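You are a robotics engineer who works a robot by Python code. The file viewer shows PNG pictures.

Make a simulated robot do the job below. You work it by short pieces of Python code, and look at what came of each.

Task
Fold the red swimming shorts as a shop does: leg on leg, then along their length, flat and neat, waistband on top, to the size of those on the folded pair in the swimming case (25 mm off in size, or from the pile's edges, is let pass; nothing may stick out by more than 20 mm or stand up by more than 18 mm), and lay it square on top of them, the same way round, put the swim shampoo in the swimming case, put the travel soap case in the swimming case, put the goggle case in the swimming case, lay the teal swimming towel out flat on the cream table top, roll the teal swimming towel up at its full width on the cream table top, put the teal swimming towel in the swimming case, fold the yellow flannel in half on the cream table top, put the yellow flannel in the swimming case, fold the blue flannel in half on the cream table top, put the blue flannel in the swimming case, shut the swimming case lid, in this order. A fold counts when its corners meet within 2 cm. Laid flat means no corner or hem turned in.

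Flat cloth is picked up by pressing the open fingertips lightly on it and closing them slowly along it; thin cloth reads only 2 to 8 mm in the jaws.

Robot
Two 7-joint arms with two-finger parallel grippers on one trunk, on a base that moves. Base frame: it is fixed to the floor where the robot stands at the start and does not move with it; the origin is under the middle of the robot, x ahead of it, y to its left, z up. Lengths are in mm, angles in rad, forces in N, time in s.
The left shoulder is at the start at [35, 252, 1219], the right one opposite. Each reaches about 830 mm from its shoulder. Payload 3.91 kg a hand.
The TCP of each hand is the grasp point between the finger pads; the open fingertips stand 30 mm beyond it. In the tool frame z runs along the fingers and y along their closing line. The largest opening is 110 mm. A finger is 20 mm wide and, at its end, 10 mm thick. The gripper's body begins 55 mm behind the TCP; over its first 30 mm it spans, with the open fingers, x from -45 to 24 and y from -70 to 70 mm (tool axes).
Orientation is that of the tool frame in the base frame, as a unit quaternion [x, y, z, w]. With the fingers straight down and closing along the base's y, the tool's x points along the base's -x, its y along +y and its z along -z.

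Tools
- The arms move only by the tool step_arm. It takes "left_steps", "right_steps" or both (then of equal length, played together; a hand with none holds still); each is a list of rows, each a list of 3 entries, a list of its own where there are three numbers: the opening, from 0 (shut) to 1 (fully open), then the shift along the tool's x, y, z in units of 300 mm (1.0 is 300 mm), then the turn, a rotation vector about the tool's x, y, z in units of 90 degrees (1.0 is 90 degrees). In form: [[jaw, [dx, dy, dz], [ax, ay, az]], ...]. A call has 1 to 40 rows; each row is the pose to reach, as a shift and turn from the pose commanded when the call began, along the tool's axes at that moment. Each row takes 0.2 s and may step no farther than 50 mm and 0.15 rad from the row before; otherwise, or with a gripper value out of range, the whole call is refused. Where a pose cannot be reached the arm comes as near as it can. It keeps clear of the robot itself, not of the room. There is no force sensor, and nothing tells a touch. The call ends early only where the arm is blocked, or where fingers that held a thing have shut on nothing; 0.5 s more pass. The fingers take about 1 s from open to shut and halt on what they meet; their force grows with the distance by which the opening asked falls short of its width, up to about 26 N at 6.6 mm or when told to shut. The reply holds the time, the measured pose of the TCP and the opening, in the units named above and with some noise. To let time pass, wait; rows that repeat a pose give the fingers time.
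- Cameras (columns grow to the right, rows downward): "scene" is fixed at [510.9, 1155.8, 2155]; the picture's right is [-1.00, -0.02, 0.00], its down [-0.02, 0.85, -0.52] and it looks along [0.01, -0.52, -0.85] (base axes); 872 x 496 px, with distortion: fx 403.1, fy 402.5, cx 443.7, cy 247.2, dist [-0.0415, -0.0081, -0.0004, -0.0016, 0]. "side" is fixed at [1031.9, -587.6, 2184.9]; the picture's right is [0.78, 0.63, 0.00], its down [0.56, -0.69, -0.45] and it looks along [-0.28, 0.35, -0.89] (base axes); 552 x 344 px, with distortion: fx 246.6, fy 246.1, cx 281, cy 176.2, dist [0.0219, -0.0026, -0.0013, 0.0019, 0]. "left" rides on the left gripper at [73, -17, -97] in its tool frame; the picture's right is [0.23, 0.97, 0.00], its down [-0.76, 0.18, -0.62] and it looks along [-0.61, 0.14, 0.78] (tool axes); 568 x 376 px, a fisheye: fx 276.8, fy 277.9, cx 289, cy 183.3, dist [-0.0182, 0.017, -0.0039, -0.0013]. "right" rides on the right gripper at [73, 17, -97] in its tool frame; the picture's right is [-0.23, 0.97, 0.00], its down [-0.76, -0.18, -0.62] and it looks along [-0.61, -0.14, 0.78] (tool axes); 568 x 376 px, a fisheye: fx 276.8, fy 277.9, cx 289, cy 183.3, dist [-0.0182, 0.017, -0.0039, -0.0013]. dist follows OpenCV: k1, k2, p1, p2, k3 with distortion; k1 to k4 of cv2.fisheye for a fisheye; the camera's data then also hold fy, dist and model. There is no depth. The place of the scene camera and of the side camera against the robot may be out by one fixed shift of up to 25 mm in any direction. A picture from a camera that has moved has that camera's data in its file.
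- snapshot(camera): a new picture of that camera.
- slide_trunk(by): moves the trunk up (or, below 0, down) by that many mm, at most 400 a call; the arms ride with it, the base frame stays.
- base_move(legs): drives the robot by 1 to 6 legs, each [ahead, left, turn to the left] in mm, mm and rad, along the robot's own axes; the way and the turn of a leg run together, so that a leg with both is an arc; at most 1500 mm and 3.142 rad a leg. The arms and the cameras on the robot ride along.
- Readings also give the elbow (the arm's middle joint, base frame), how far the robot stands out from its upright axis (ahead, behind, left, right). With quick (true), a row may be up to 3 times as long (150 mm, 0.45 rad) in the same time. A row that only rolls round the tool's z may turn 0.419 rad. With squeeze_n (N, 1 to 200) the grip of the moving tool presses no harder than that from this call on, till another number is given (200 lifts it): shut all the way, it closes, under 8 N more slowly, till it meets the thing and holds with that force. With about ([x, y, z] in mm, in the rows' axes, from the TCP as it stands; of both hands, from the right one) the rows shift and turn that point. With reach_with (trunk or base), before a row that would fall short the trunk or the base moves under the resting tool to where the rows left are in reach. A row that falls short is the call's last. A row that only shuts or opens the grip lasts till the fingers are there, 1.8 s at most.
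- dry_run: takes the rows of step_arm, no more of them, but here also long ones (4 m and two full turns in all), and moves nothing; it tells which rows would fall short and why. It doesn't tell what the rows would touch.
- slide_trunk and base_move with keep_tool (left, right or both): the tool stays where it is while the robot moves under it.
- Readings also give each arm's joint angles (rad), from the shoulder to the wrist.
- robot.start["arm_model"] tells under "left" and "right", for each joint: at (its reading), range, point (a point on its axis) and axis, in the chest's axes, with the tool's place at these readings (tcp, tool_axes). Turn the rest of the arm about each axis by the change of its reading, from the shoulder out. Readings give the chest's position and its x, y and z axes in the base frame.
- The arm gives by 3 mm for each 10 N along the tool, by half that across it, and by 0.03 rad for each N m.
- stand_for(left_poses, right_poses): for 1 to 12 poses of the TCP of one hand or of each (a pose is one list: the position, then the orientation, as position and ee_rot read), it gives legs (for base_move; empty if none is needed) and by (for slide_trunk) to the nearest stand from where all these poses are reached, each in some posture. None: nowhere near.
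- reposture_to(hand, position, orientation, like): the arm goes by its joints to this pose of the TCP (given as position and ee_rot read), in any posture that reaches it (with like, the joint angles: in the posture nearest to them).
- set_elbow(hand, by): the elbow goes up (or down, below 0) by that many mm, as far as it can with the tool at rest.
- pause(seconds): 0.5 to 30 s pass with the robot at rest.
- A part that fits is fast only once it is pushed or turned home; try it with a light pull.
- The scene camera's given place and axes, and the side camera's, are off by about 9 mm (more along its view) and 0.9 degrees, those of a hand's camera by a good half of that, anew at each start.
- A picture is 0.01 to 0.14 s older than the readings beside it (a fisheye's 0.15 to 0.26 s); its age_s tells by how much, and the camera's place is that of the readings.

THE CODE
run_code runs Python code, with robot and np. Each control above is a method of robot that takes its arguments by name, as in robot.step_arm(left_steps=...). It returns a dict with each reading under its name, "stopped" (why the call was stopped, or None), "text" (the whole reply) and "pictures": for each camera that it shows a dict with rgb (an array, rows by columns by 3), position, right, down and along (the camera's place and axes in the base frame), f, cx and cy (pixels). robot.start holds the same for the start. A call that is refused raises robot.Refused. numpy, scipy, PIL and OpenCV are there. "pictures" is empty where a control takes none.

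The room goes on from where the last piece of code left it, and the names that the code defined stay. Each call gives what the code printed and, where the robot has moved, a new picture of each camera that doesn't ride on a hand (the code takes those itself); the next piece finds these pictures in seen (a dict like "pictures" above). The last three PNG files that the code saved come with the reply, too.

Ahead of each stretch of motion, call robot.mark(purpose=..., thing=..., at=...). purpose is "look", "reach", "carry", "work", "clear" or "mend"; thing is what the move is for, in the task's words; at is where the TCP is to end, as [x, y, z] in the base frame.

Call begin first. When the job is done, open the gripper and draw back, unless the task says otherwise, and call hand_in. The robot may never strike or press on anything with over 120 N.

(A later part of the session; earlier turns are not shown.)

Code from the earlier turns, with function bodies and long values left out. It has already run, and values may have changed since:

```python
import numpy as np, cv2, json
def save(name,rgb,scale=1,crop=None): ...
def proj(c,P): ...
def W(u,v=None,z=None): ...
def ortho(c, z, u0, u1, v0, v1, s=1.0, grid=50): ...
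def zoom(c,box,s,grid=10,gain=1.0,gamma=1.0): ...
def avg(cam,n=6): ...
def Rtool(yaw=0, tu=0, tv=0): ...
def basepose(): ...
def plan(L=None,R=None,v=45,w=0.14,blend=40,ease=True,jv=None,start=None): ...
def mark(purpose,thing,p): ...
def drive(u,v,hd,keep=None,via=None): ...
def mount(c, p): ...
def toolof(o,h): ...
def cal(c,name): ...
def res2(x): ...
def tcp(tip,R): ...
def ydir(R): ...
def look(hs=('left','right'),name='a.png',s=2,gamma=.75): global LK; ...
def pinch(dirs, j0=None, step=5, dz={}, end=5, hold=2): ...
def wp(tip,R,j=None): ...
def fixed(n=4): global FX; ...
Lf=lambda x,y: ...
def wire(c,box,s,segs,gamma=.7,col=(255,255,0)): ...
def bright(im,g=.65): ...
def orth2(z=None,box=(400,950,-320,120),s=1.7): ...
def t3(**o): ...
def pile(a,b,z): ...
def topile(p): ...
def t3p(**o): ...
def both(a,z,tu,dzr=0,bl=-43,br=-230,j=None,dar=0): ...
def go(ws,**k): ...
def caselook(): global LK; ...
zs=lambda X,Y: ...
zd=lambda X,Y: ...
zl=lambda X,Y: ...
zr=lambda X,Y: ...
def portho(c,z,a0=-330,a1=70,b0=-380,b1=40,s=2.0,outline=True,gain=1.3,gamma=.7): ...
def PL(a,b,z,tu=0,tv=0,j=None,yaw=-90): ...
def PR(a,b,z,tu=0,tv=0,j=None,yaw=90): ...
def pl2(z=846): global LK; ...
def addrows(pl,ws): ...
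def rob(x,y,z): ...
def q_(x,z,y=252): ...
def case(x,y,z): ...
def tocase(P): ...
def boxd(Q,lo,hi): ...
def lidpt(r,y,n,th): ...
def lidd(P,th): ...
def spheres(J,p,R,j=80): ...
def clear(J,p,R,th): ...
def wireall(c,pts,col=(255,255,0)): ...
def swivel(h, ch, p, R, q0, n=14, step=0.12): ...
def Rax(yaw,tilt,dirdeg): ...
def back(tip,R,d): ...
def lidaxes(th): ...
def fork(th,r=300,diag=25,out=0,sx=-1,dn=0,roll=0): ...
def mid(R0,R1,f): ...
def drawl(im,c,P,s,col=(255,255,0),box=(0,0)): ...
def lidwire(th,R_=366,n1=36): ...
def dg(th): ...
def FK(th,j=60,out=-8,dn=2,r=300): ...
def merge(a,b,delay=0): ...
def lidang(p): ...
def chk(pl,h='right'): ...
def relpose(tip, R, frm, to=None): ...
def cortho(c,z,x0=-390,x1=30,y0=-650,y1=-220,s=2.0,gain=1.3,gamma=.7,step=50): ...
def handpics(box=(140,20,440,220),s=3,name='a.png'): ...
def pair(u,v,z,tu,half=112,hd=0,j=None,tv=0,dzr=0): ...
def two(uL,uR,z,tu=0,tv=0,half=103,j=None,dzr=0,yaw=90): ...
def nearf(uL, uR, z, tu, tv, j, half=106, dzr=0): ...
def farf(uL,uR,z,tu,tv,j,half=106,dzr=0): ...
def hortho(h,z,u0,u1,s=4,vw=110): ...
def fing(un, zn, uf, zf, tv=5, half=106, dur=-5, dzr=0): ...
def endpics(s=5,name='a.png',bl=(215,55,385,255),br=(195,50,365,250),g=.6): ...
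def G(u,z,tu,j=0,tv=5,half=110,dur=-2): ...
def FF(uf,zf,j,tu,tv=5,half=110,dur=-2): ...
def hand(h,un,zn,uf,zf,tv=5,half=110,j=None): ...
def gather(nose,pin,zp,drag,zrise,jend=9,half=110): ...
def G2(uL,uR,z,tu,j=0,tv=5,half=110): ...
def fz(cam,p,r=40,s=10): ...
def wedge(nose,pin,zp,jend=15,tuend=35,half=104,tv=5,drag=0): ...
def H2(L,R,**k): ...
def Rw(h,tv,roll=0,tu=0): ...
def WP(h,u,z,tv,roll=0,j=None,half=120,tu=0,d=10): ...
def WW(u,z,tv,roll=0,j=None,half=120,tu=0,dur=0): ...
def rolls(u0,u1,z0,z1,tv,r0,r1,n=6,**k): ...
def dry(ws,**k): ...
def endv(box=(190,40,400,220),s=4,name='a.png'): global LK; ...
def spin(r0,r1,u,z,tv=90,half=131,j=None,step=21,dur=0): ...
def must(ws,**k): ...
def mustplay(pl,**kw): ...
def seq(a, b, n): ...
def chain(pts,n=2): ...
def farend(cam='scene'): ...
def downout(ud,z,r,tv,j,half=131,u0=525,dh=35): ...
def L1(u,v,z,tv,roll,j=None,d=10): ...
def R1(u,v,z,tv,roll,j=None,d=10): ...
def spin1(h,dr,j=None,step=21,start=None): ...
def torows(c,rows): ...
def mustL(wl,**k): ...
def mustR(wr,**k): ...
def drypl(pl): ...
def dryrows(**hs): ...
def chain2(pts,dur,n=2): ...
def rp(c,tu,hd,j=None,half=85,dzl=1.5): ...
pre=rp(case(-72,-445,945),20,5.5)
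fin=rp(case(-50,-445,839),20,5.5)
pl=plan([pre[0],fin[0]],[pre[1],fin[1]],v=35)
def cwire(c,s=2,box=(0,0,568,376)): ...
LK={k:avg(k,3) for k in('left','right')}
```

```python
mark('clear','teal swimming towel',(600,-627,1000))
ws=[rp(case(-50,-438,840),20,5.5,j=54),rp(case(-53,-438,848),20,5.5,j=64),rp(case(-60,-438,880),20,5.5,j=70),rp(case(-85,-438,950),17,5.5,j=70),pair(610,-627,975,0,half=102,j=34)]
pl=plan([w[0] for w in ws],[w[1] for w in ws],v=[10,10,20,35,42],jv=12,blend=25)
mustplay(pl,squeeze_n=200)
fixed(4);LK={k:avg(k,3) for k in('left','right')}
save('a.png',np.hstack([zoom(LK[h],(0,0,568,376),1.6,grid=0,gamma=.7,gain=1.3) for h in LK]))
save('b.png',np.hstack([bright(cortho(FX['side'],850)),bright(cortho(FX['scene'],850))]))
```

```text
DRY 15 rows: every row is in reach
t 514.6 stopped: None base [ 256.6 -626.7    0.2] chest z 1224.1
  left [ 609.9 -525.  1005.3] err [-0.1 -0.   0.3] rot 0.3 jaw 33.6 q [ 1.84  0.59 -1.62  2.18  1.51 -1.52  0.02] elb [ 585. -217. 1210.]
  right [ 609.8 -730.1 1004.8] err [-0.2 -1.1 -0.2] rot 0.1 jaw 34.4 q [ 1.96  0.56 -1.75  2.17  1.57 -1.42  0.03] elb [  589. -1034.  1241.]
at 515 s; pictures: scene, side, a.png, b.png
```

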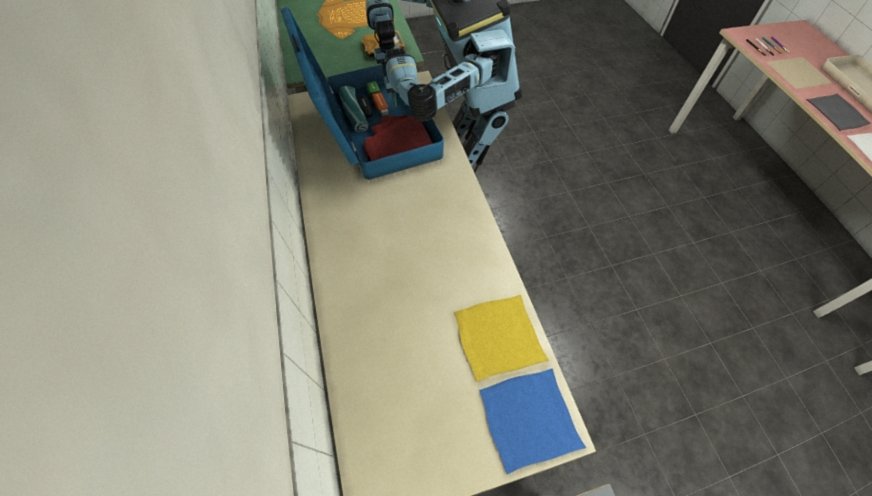

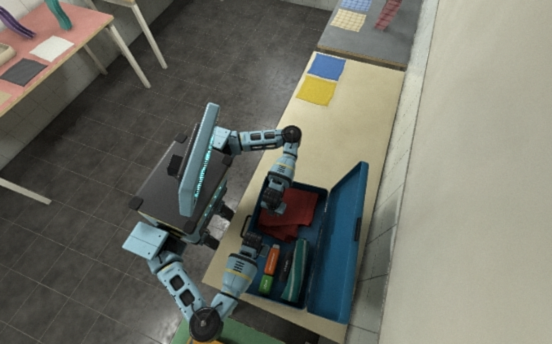

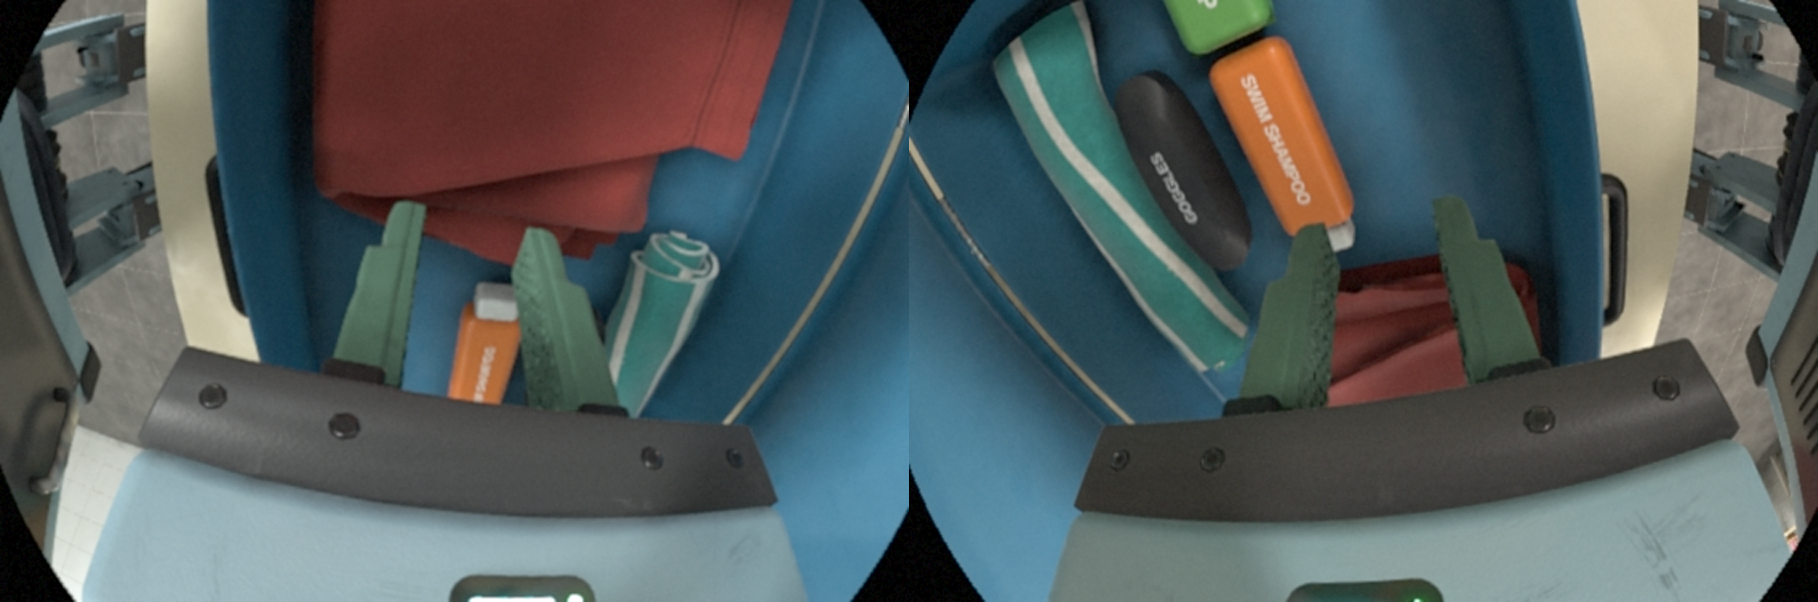

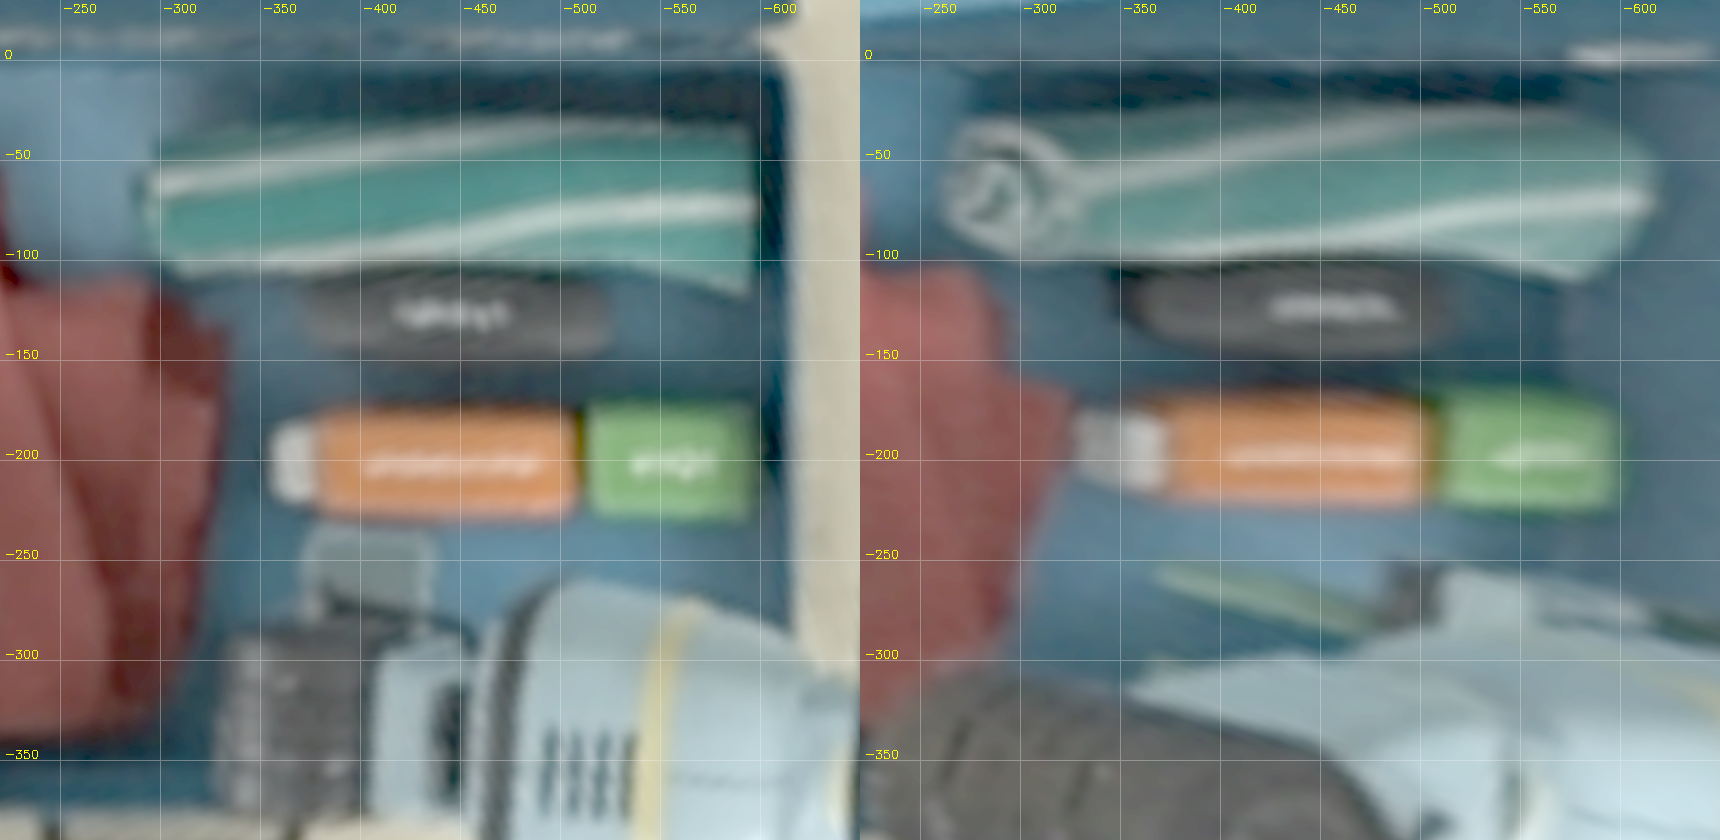

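```python
b=basepose()
def foldpath(u0,u1,vc,tuE=-30,half=102,zE=826,pk=100,n=8,hd=0,tv=0):
    out=[]
    for f in np.linspace(0,1,n+1)[1:]:
        a=np.pi*f;u=u0+(u1-u0)*(0.55*f+0.45*(1-np.cos(a))/2);z=817+(zE-817)*f+pk*np.sin(a)**.9 if f<1 else zE
        out.append(pair(u,vc,z,tuE*np.clip(f*1.25,0,1),half=half,hd=hd,tv=tv))
    return out
for bu in (135,150,165,180):
  for tuE in (-30,-40):
    d=b[0]-bu
    ws=[pair(409+d,b[1],870,0,half=102,j=30),pair(409+d,b[1],817,0,half=102),pair(394+d,b[1],817,0,half=102,j=0)]+foldpath(394+d,612+d,b[1],tuE)+[pair(640+d,b[1],850,tuE,half=102,j=30)]
    print(bu,tuE,drypl(plan([w[0] for w in ws],[w[1] for w in ws],v=30,blend=0))[:260])
fixed(4)
save('a.png',bright(ortho(FX['scene'],819,360,700,370,970,s=2.5,grid=50)))
```

```text
135 -30 every row is in reach
135 -40 left hand would fall short: row 20, 21 (row 20: the arm is stretched; short by 15.0 mm and 0.0 rad; the last pose is in reach with the trunk moved by -150.0 mm; with reach_with the robot looks for a place from which the rows are in reach)
right hand would fall
150 -30 every row is in reach
150 -40 right hand would fall short: row 22 (row 22: the arm is stretched; short by 5.0 mm and 0.0 rad; the last pose is in reach with the trunk moved by -100.0 mm; with reach_with the robot looks for a place from which the rows are in reach)
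165 -30 every row is in reach
165 -40 every row is in reach
180 -30 every row is in reach
180 -40 every row is in reach
at 515 s; pictures: scene, side, a.png
```

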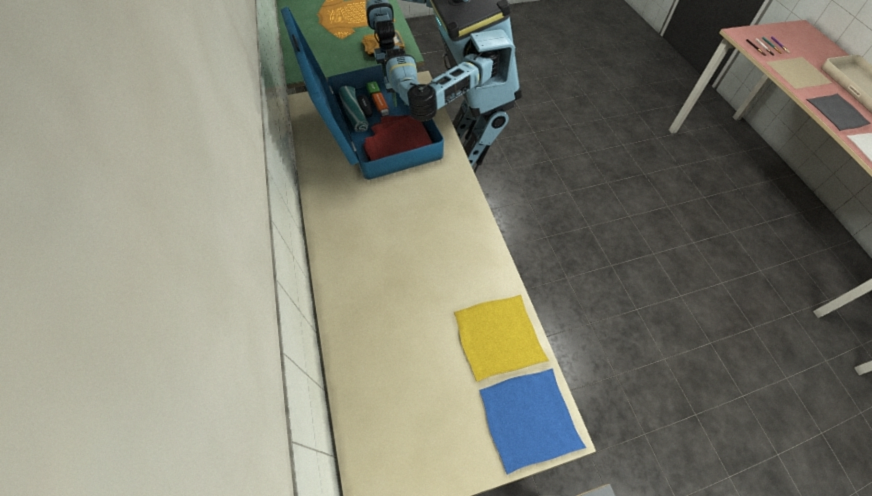

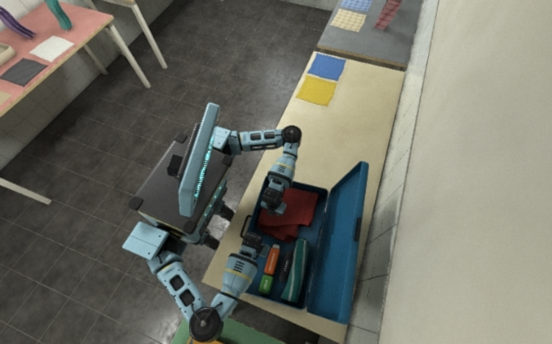

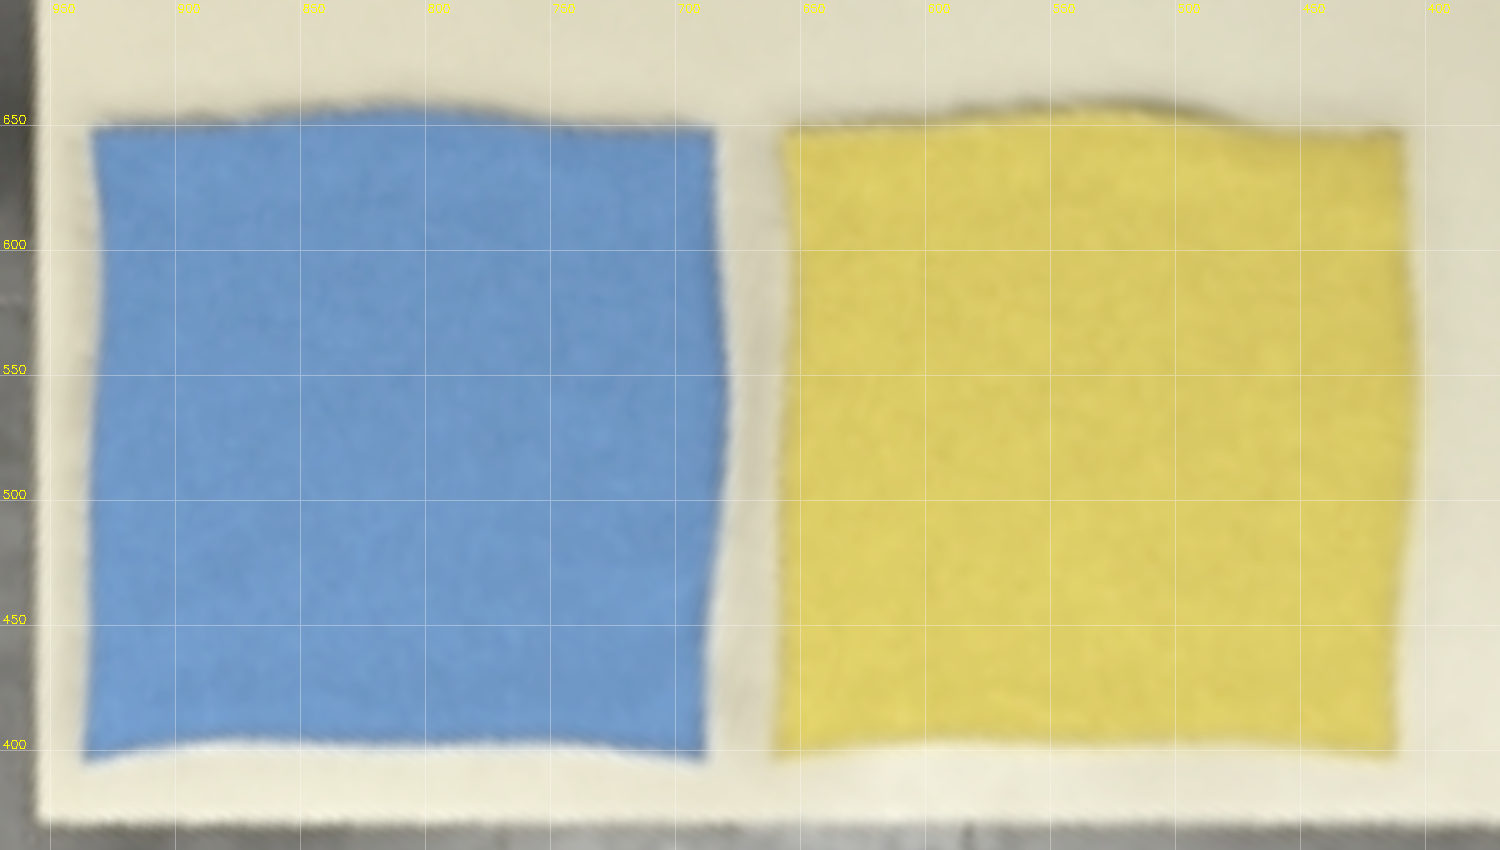

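```python
mark('reach','yellow flannel',(410,534,847))
drive(172,534,0)
must([pair(412,535,862,0,half=102,j=32)],v=36)
fixed(3);LK={k:avg(k,3) for k in('left','right')}
def cpics(u0,u1,vl,vr,z=818,w=110,s=5,name='b.png'):
    save(name,np.hstack([bright(ortho(LK['left'],z,u0,u1,vl-w*.7,vl+w*.3,s=s,grid=10)),bright(ortho(LK['right'],z,u0,u1,vr-w*.3,vr+w*.7,s=s,grid=10))]))
save('a.png',np.hstack([zoom(LK[h],(0,0,568,376),1.6,grid=0,gamma=.8,gain=1.1) for h in LK]))
cpics(360,470,660,410,w=150)
```

```text
t 525.0 stopped: None base [167.4 521.4   0.6] chest z 1224.1
  left [ 520.9  630.2 1005.1] err [0. 0. 0.] rot 0.0 jaw 33.6 q [ 1.84  0.59 -1.62  2.18  1.52 -1.52  0.02] elb [ 493.  938. 1210.]
  right [ 523.   425.9 1004.8] err [0. 0. 0.] rot 0.0 jaw 34.4 q [ 1.96  0.56 -1.75  2.17  1.57 -1.42  0.03] elb [ 506.  122. 1241.]
DRY 6 rows: every row is in reach
t 526.7 stopped: None base [167.3 521.6   0.6] chest z 1223.9
  left [411.6 637.4 892. ] err [-0.4  0.4  0. ] rot 0.1 jaw 33.6 q [ 1.58  0.58 -1.86  2.42  1.08 -1.47  0.31] elb [ 481.  935. 1128.]
  right [411.3 432.7 892.2] err [-0.7 -0.3  0.2] rot 0.4 jaw 31.4 q [ 1.71  0.45 -1.97  2.38  1.12 -1.36  0.44] elb [ 513.  152. 1159.]
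at 527 s; pictures: scene, side, a.png, b.png
```

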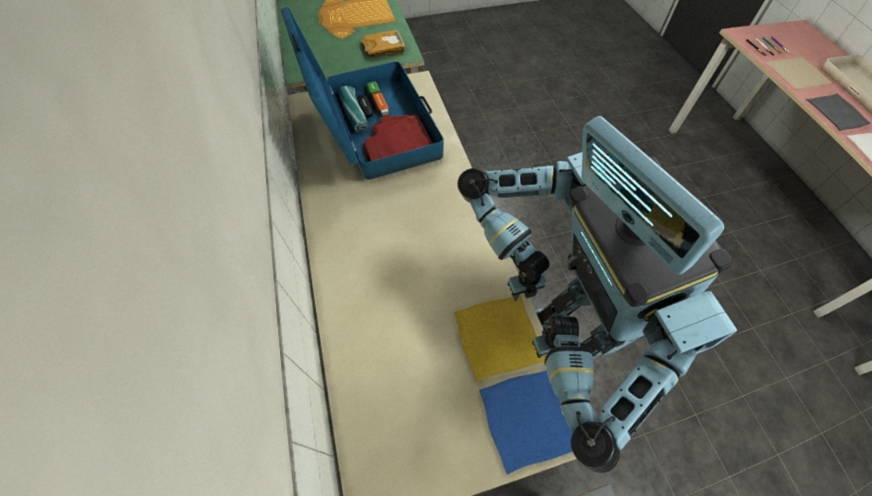

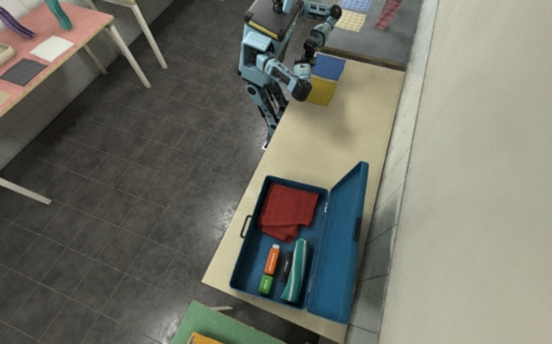

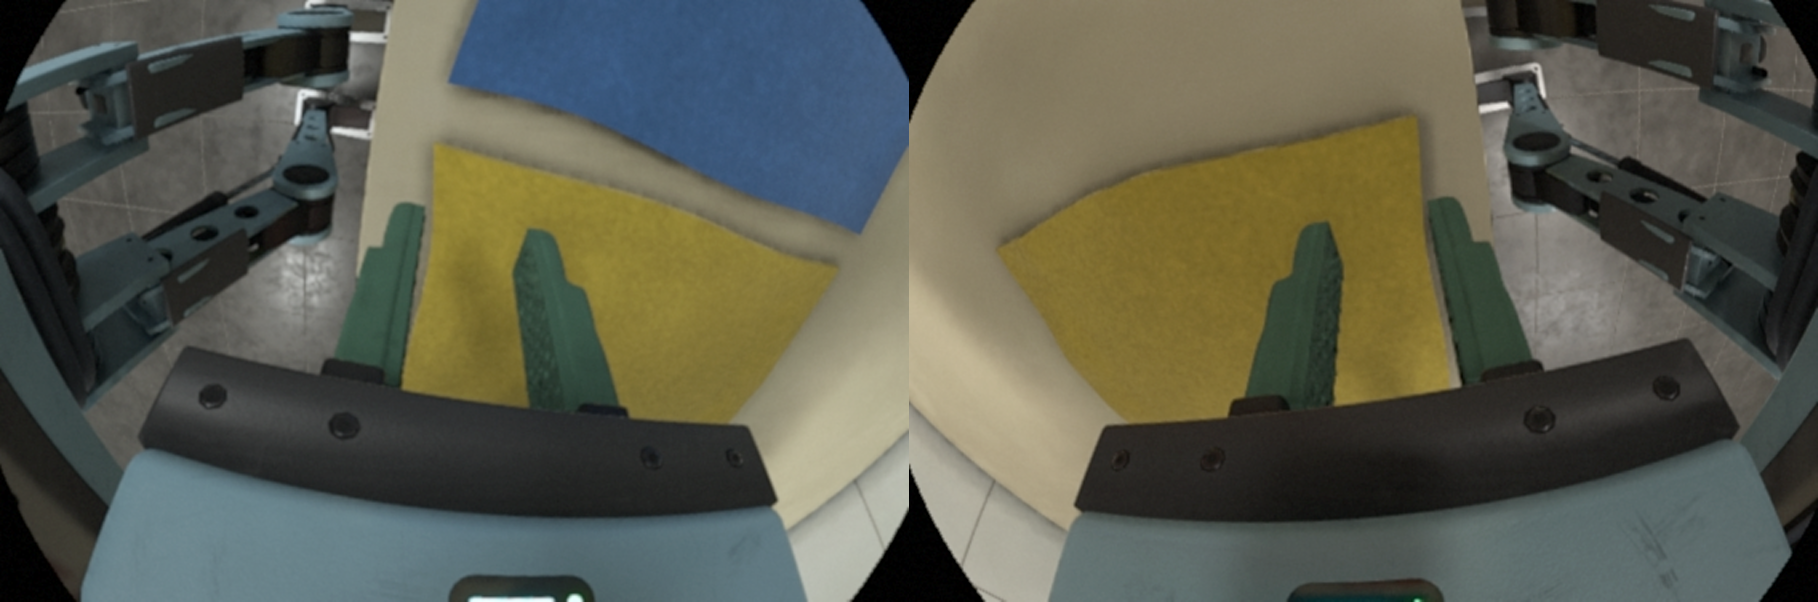

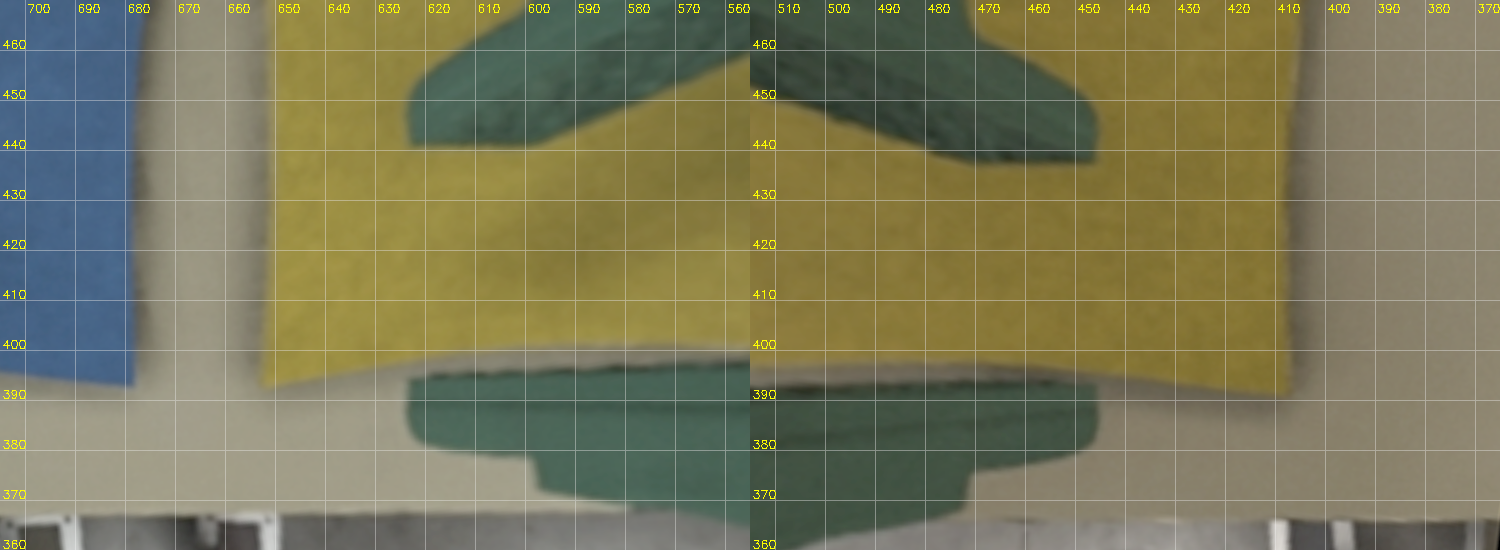

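```python
def fp(uL,uR,z,tu=0,vL=630,vR=430,j=None,dzr=0,tv=0):
    return wp([uL,vL,z],Rtool(-90,tu,-tv),j),wp([uR,vR,z+dzr],Rtool(90,tu,tv),j)
must([fp(412.5,410.5,828),fp(412.5,410.5,816.5)],v=[20,8],blend=3)
endv(box=(190,60,400,220),s=4,name='a.png')
```

```text
DRY 5 rows: every row is in reach
t 528.3 stopped: None base [167.3 521.6   0.6] chest z 1224.6
  left [412.9 630.4 851.7] err [0.4 0.4 5.2] rot 0.4 jaw 31.1 q [ 1.51  0.54 -1.93  2.33  0.97 -1.42  0.31] elb [ 478.  925. 1107.]
  right [409.8 430.3 850.5] err [-0.7  0.3  4. ] rot 0.3 jaw 31.4 q [ 1.62  0.45 -2.04  2.31  1.   -1.32  0.43] elb [ 507.  152. 1132.]
at 528 s; pictures: scene, side, a.png
```

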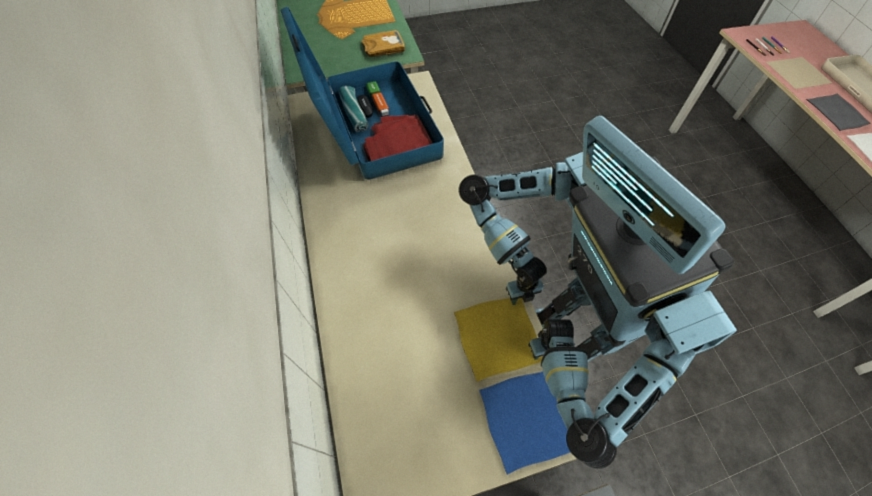

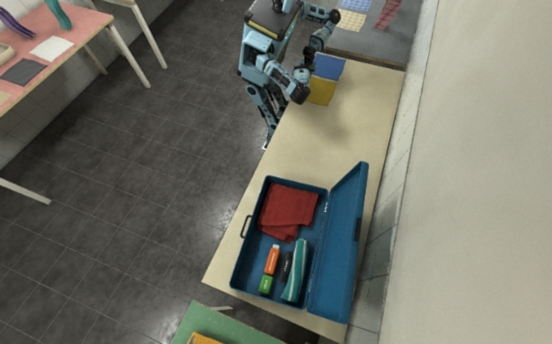

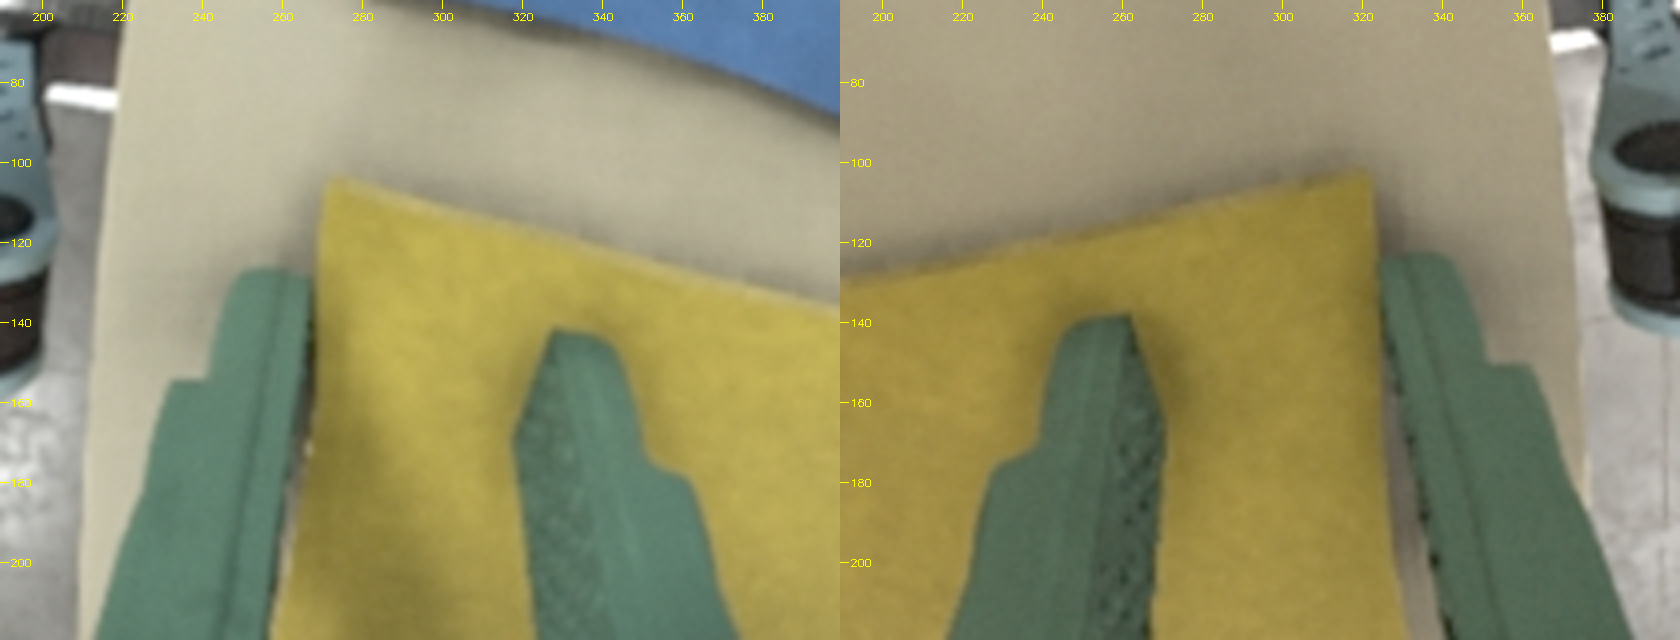

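```python
mark('work','yellow flannel',(610,530,850))
def edgepinch(uL,uR,z,j0,sg,vL,vR,tu0=0,tu1=0,dzr=0,end=7,step=5):
    n=int(np.ceil((j0-end)/step));ws=[]
    for i in range(1,n+1):
        j=j0+(end-j0)*i/n;d=sg*(j0-j)/2
        ws.append(fp(uL+d,uR+d,z,tu0+(tu1-tu0)*min(1,i/1.),vL,vR,j if i<n else 0,dzr))
    return {'left':[w[0] for w in ws],'right':[w[1] for w in ws]}
pl=edgepinch(412.5,410.5,817,32,-1,630,430,0,4,dzr=-1)
for h in pl: pl[h].append(pl[h][-1])
mustplay(pl)
endv(box=(190,60,400,220),s=4,name='a.png')
fixed(3);save('b.png',bright(ortho(FX['scene'],819,360,700,370,720,s=2.5,grid=50)))
```

```text
DRY 6 rows: every row is in reach
t 530.1 stopped: None base [167.3 521.6   0.6] chest z 1224.5
  left [399.9 629.2 851.8] err [ 2.  -0.8  4.9] rot 0.9 jaw 4.8 q [ 1.48  0.53 -1.96  2.39  0.84 -1.47  0.4 ] elb [ 477.  921. 1097.]
  right [397.5 431.5 850.7] err [1.6 1.5 4.8] rot 0.2 jaw 4.4 q [ 1.59  0.42 -2.06  2.37  0.9  -1.39  0.52] elb [ 508.  161. 1123.]
at 530 s; pictures: scene, side, a.png, b.png
```

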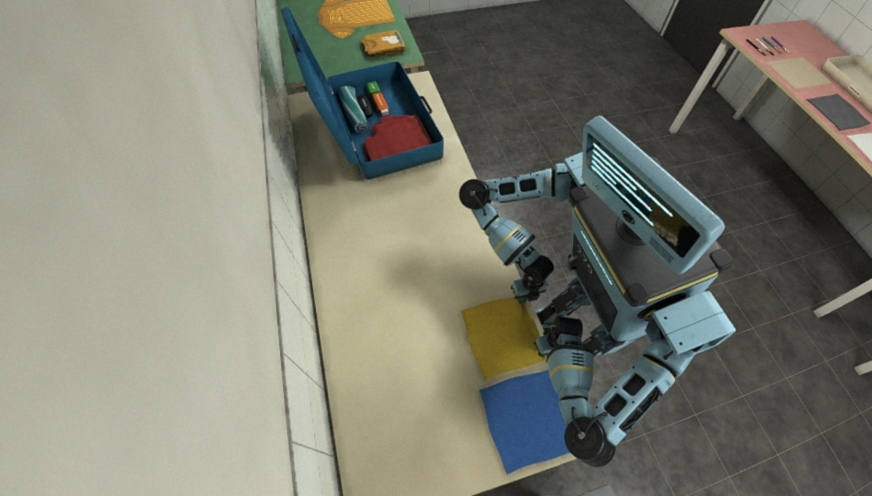

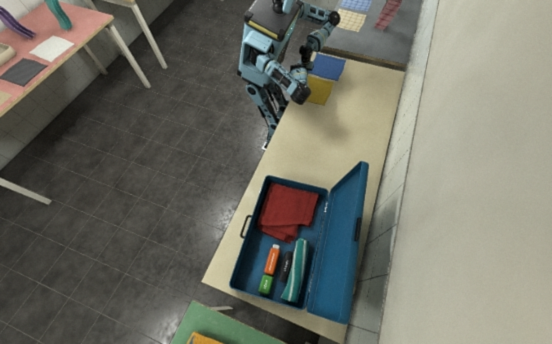

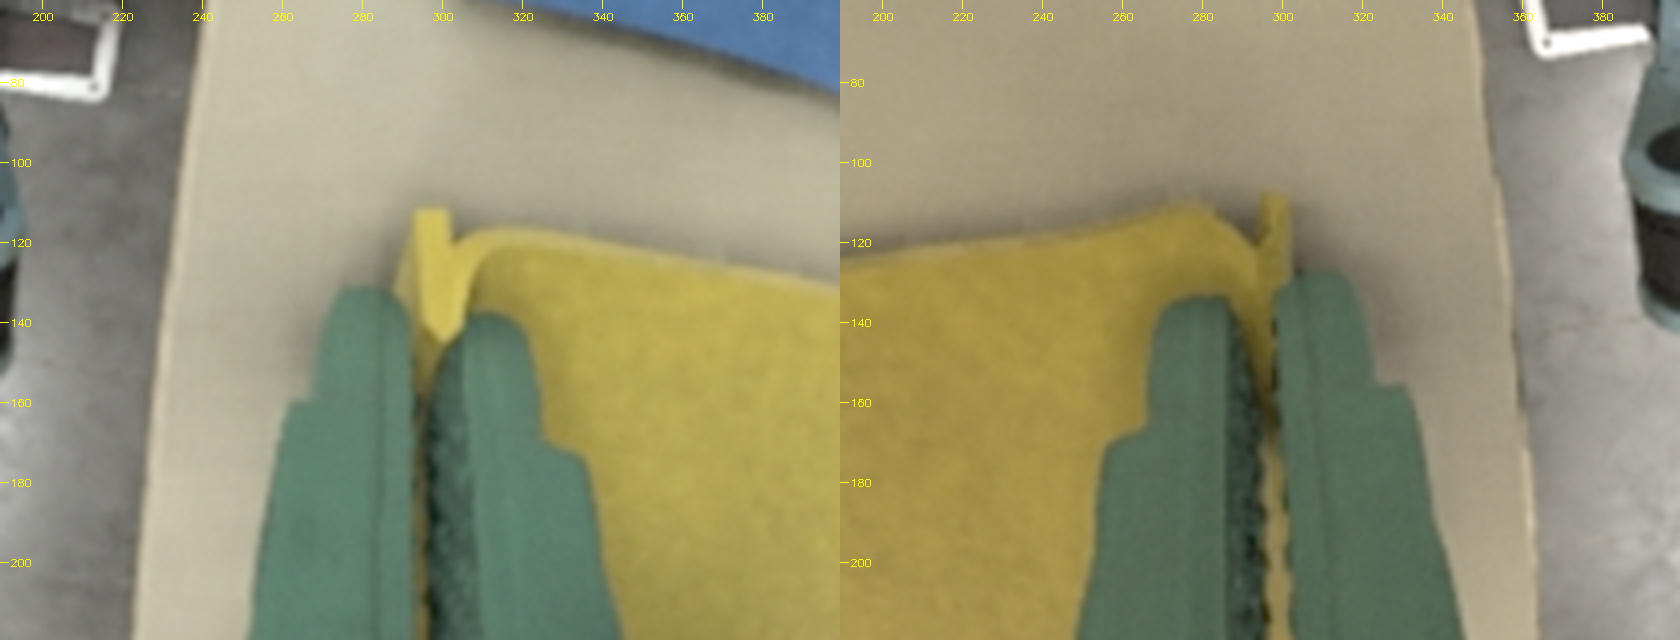

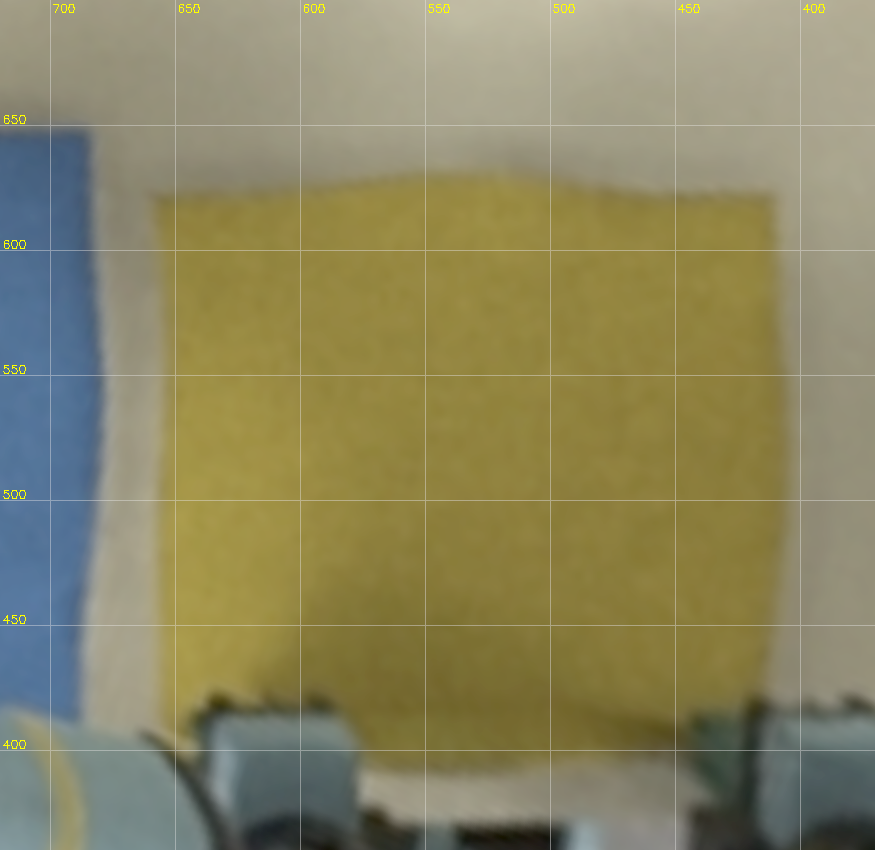

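```python
P=[(408,838,0),(450,886,-10),(495,920,-20),(542,888,-32),(570,853,-40)]
ws=[fp(u+1,u-1,z,tu,630.5,429.5) for u,z,tu in P]
must(ws,v=24,blend=30)
fixed(3);LK={k:avg(k,3) for k in('left','right')}
save('a.png',np.hstack([zoom(LK[h],(100,20,480,280),2.3,grid=0,gamma=.8,gain=1.1) for h in LK]))
cpics(520,660,660,410,w=150,z=820)
save('c.png',bright(ortho(FX['scene'],820,400,700,370,720,s=2.5,grid=50)))
```

```text
DRY 12 rows: every row is in reach
t 533.1 stopped: None base [167.3 521.6   0.6] chest z 1223.8
  left [590.3 630.8 876.8] err [0.  0.3 0.8] rot 0.4 jaw 4.1 q [ 1.55  0.3  -1.67  1.19  1.9  -1.72 -0.69] elb [ 512.  847. 1115.]
  right [587.6 430.1 875.8] err [-0.7  0.6 -0.2] rot 0.2 jaw 4.1 q [ 1.61  0.28 -1.79  1.2   2.   -1.65 -0.68] elb [ 524.  209. 1131.]
at 533 s; pictures: scene, side, a.png, b.png, c.png
```

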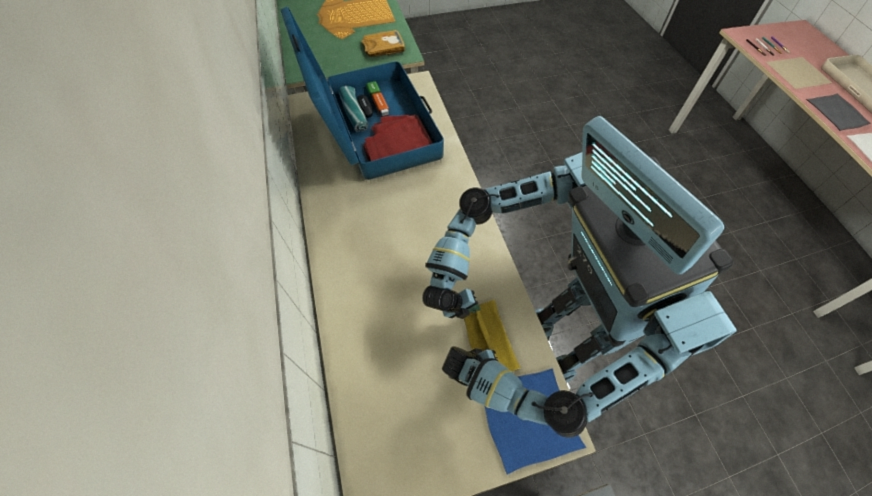

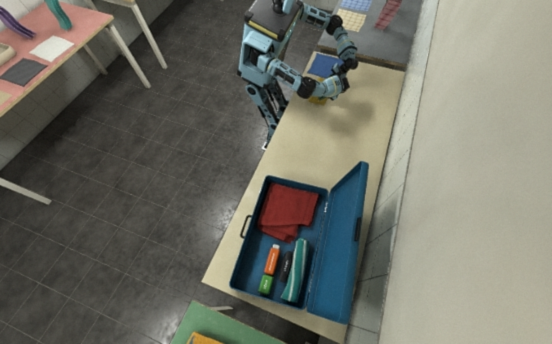

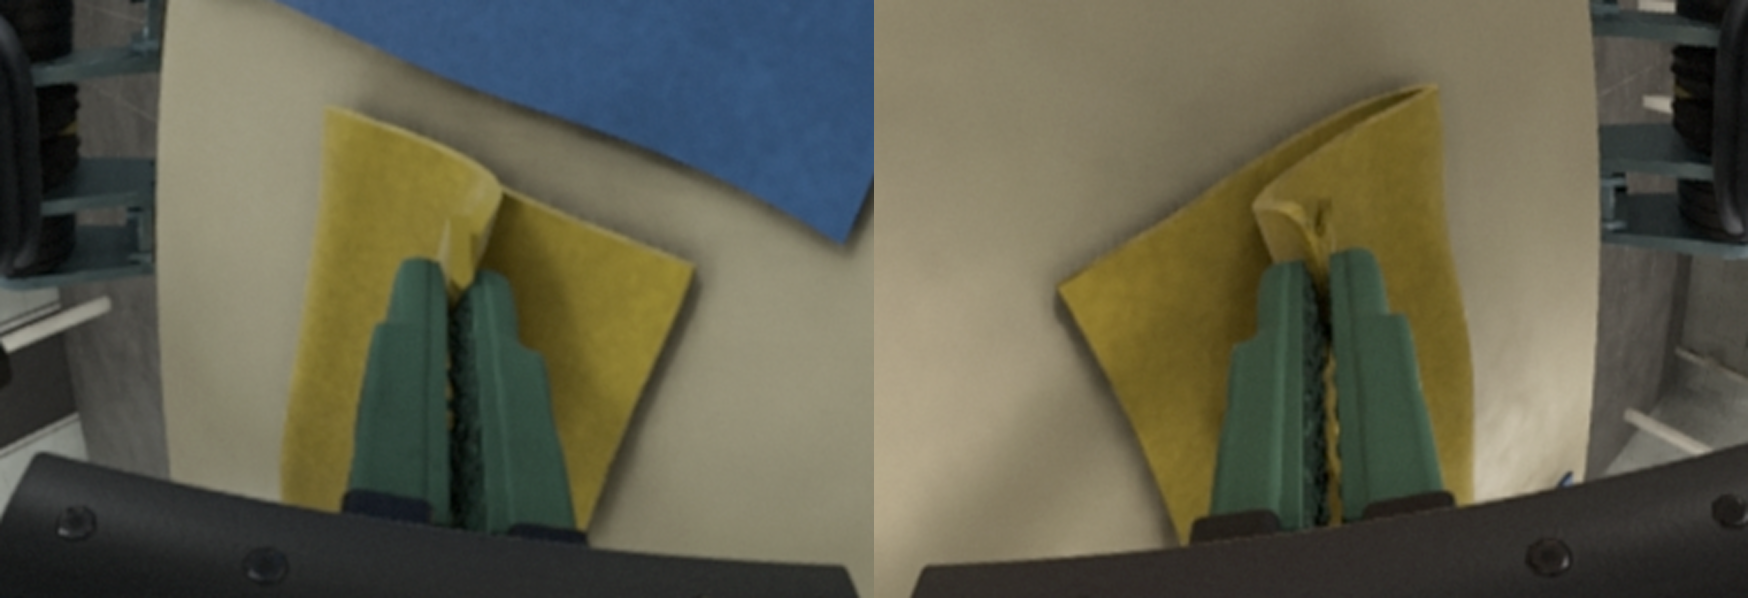

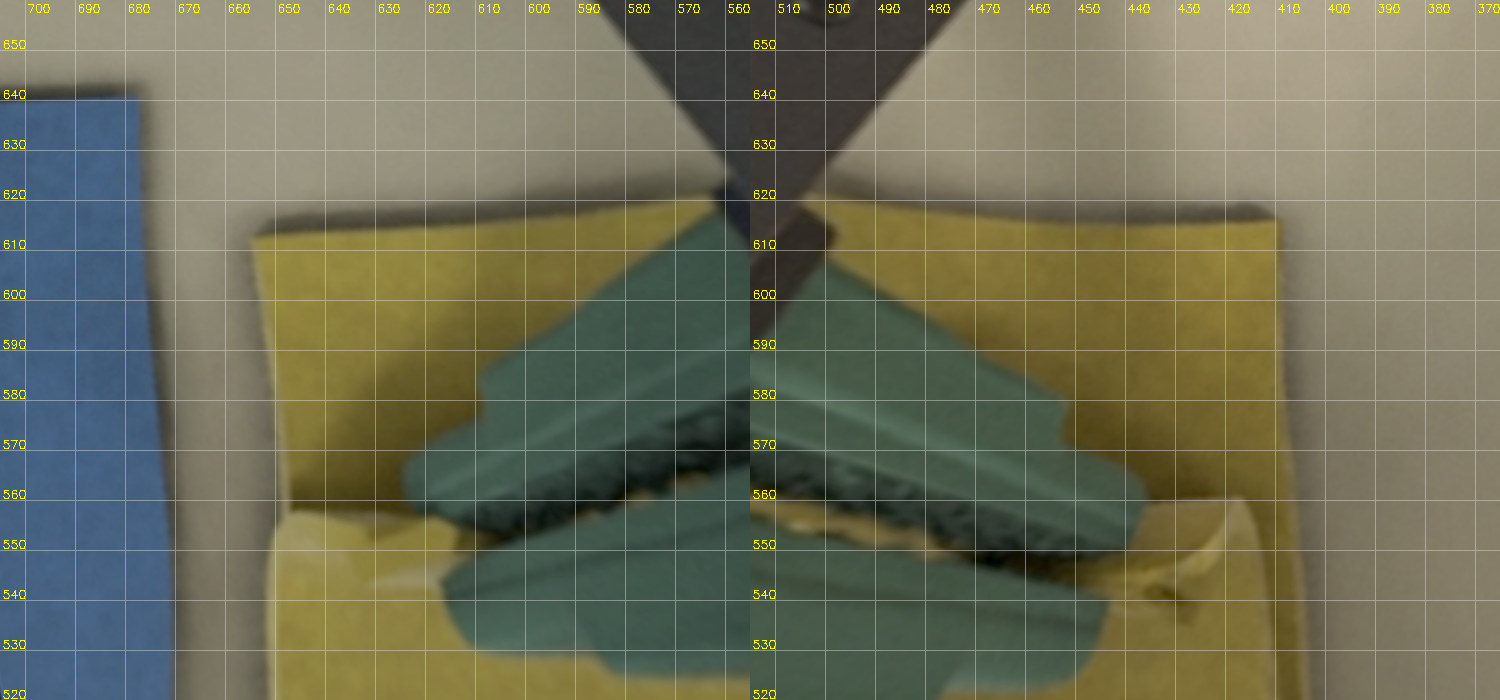

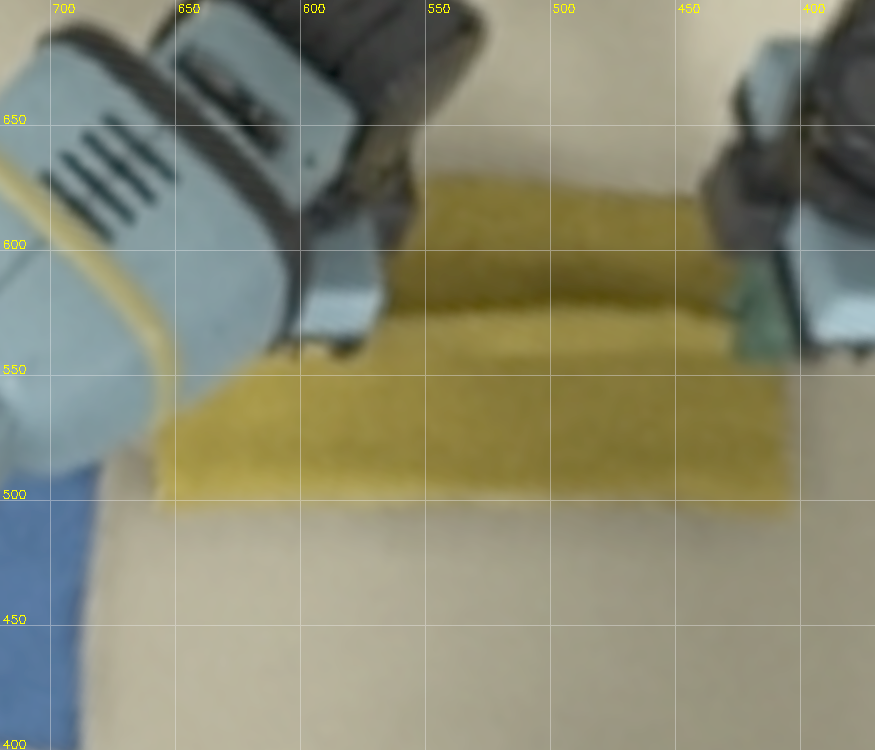

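```python
uL,uR=579.5,583.5
must([fp(uL,uR,832,-40,632,432,dzr=-1)],v=14)
mark('clear','yellow flannel',(625,532,890))
c,s_=np.cos(np.radians(40)),np.sin(np.radians(40))
def rel(j,du=0,dz=0,tu=-40): 
    d=(j-5)/2;return fp(uL-c*d+du,uR-c*d+du,832+s_*d+dz,tu,632,432,j,dzr=-1)
ws=[rel(16),rel(30),rel(32,14,5),rel(32,42,18,-32),rel(36,50,30,-22)]
mustplay(plan([w[0] for w in ws],[w[1] for w in ws],v=[8,8,10,16,18],jv=9,blend=4))
fixed(3);LK={k:avg(k,3) for k in('left','right')}
save('a.png',np.hstack([zoom(LK[h],(100,20,480,280),2.3,grid=0,gamma=.8,gain=1.1) for h in LK]))
cpics(480,660,660,410,w=150,z=823)
save('c.png',bright(ortho(FX['scene'],822,400,700,370,720,s=2.5,grid=50)))
```

```text
DRY 3 rows: every row is in reach
t 534.1 stopped: None base [167.3 521.6   0.6] chest z 1224.6
  left [599.  631.7 855.8] err [ 0.3 -0.3  0.8] rot 0.4 jaw 4.1 q [ 1.53  0.26 -1.71  1.08  1.9  -1.7  -0.76] elb [ 511.  834. 1109.]
  right [602.4 432.  854.3] err [-0.4 -0.   0.3] rot 0.2 jaw 4.1 q [ 1.57  0.22 -1.79  1.04  1.98 -1.66 -0.76] elb [ 522.  230. 1118.]
DRY 9 rows: every row is in reach
t 536.5 stopped: None base [167.3 521.6   0.6] chest z 1223.2
  left [628.8 633.2 899.7] err [-0.   1.2 -0.1] rot 0.2 jaw 36.0 q [ 1.67  0.37 -1.7   1.36  1.76 -1.55 -0.6 ] elb [ 516.  869. 1151.]
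  right [633.5 432.2 899. ] err [0.6 0.2 0.2] rot 0.3 jaw 34.3 q [ 1.73  0.32 -1.8   1.32  1.83 -1.49 -0.6 ] elb [ 529.  196. 1166.]
at 537 s; pictures: scene, side, a.png, b.png, c.png
```

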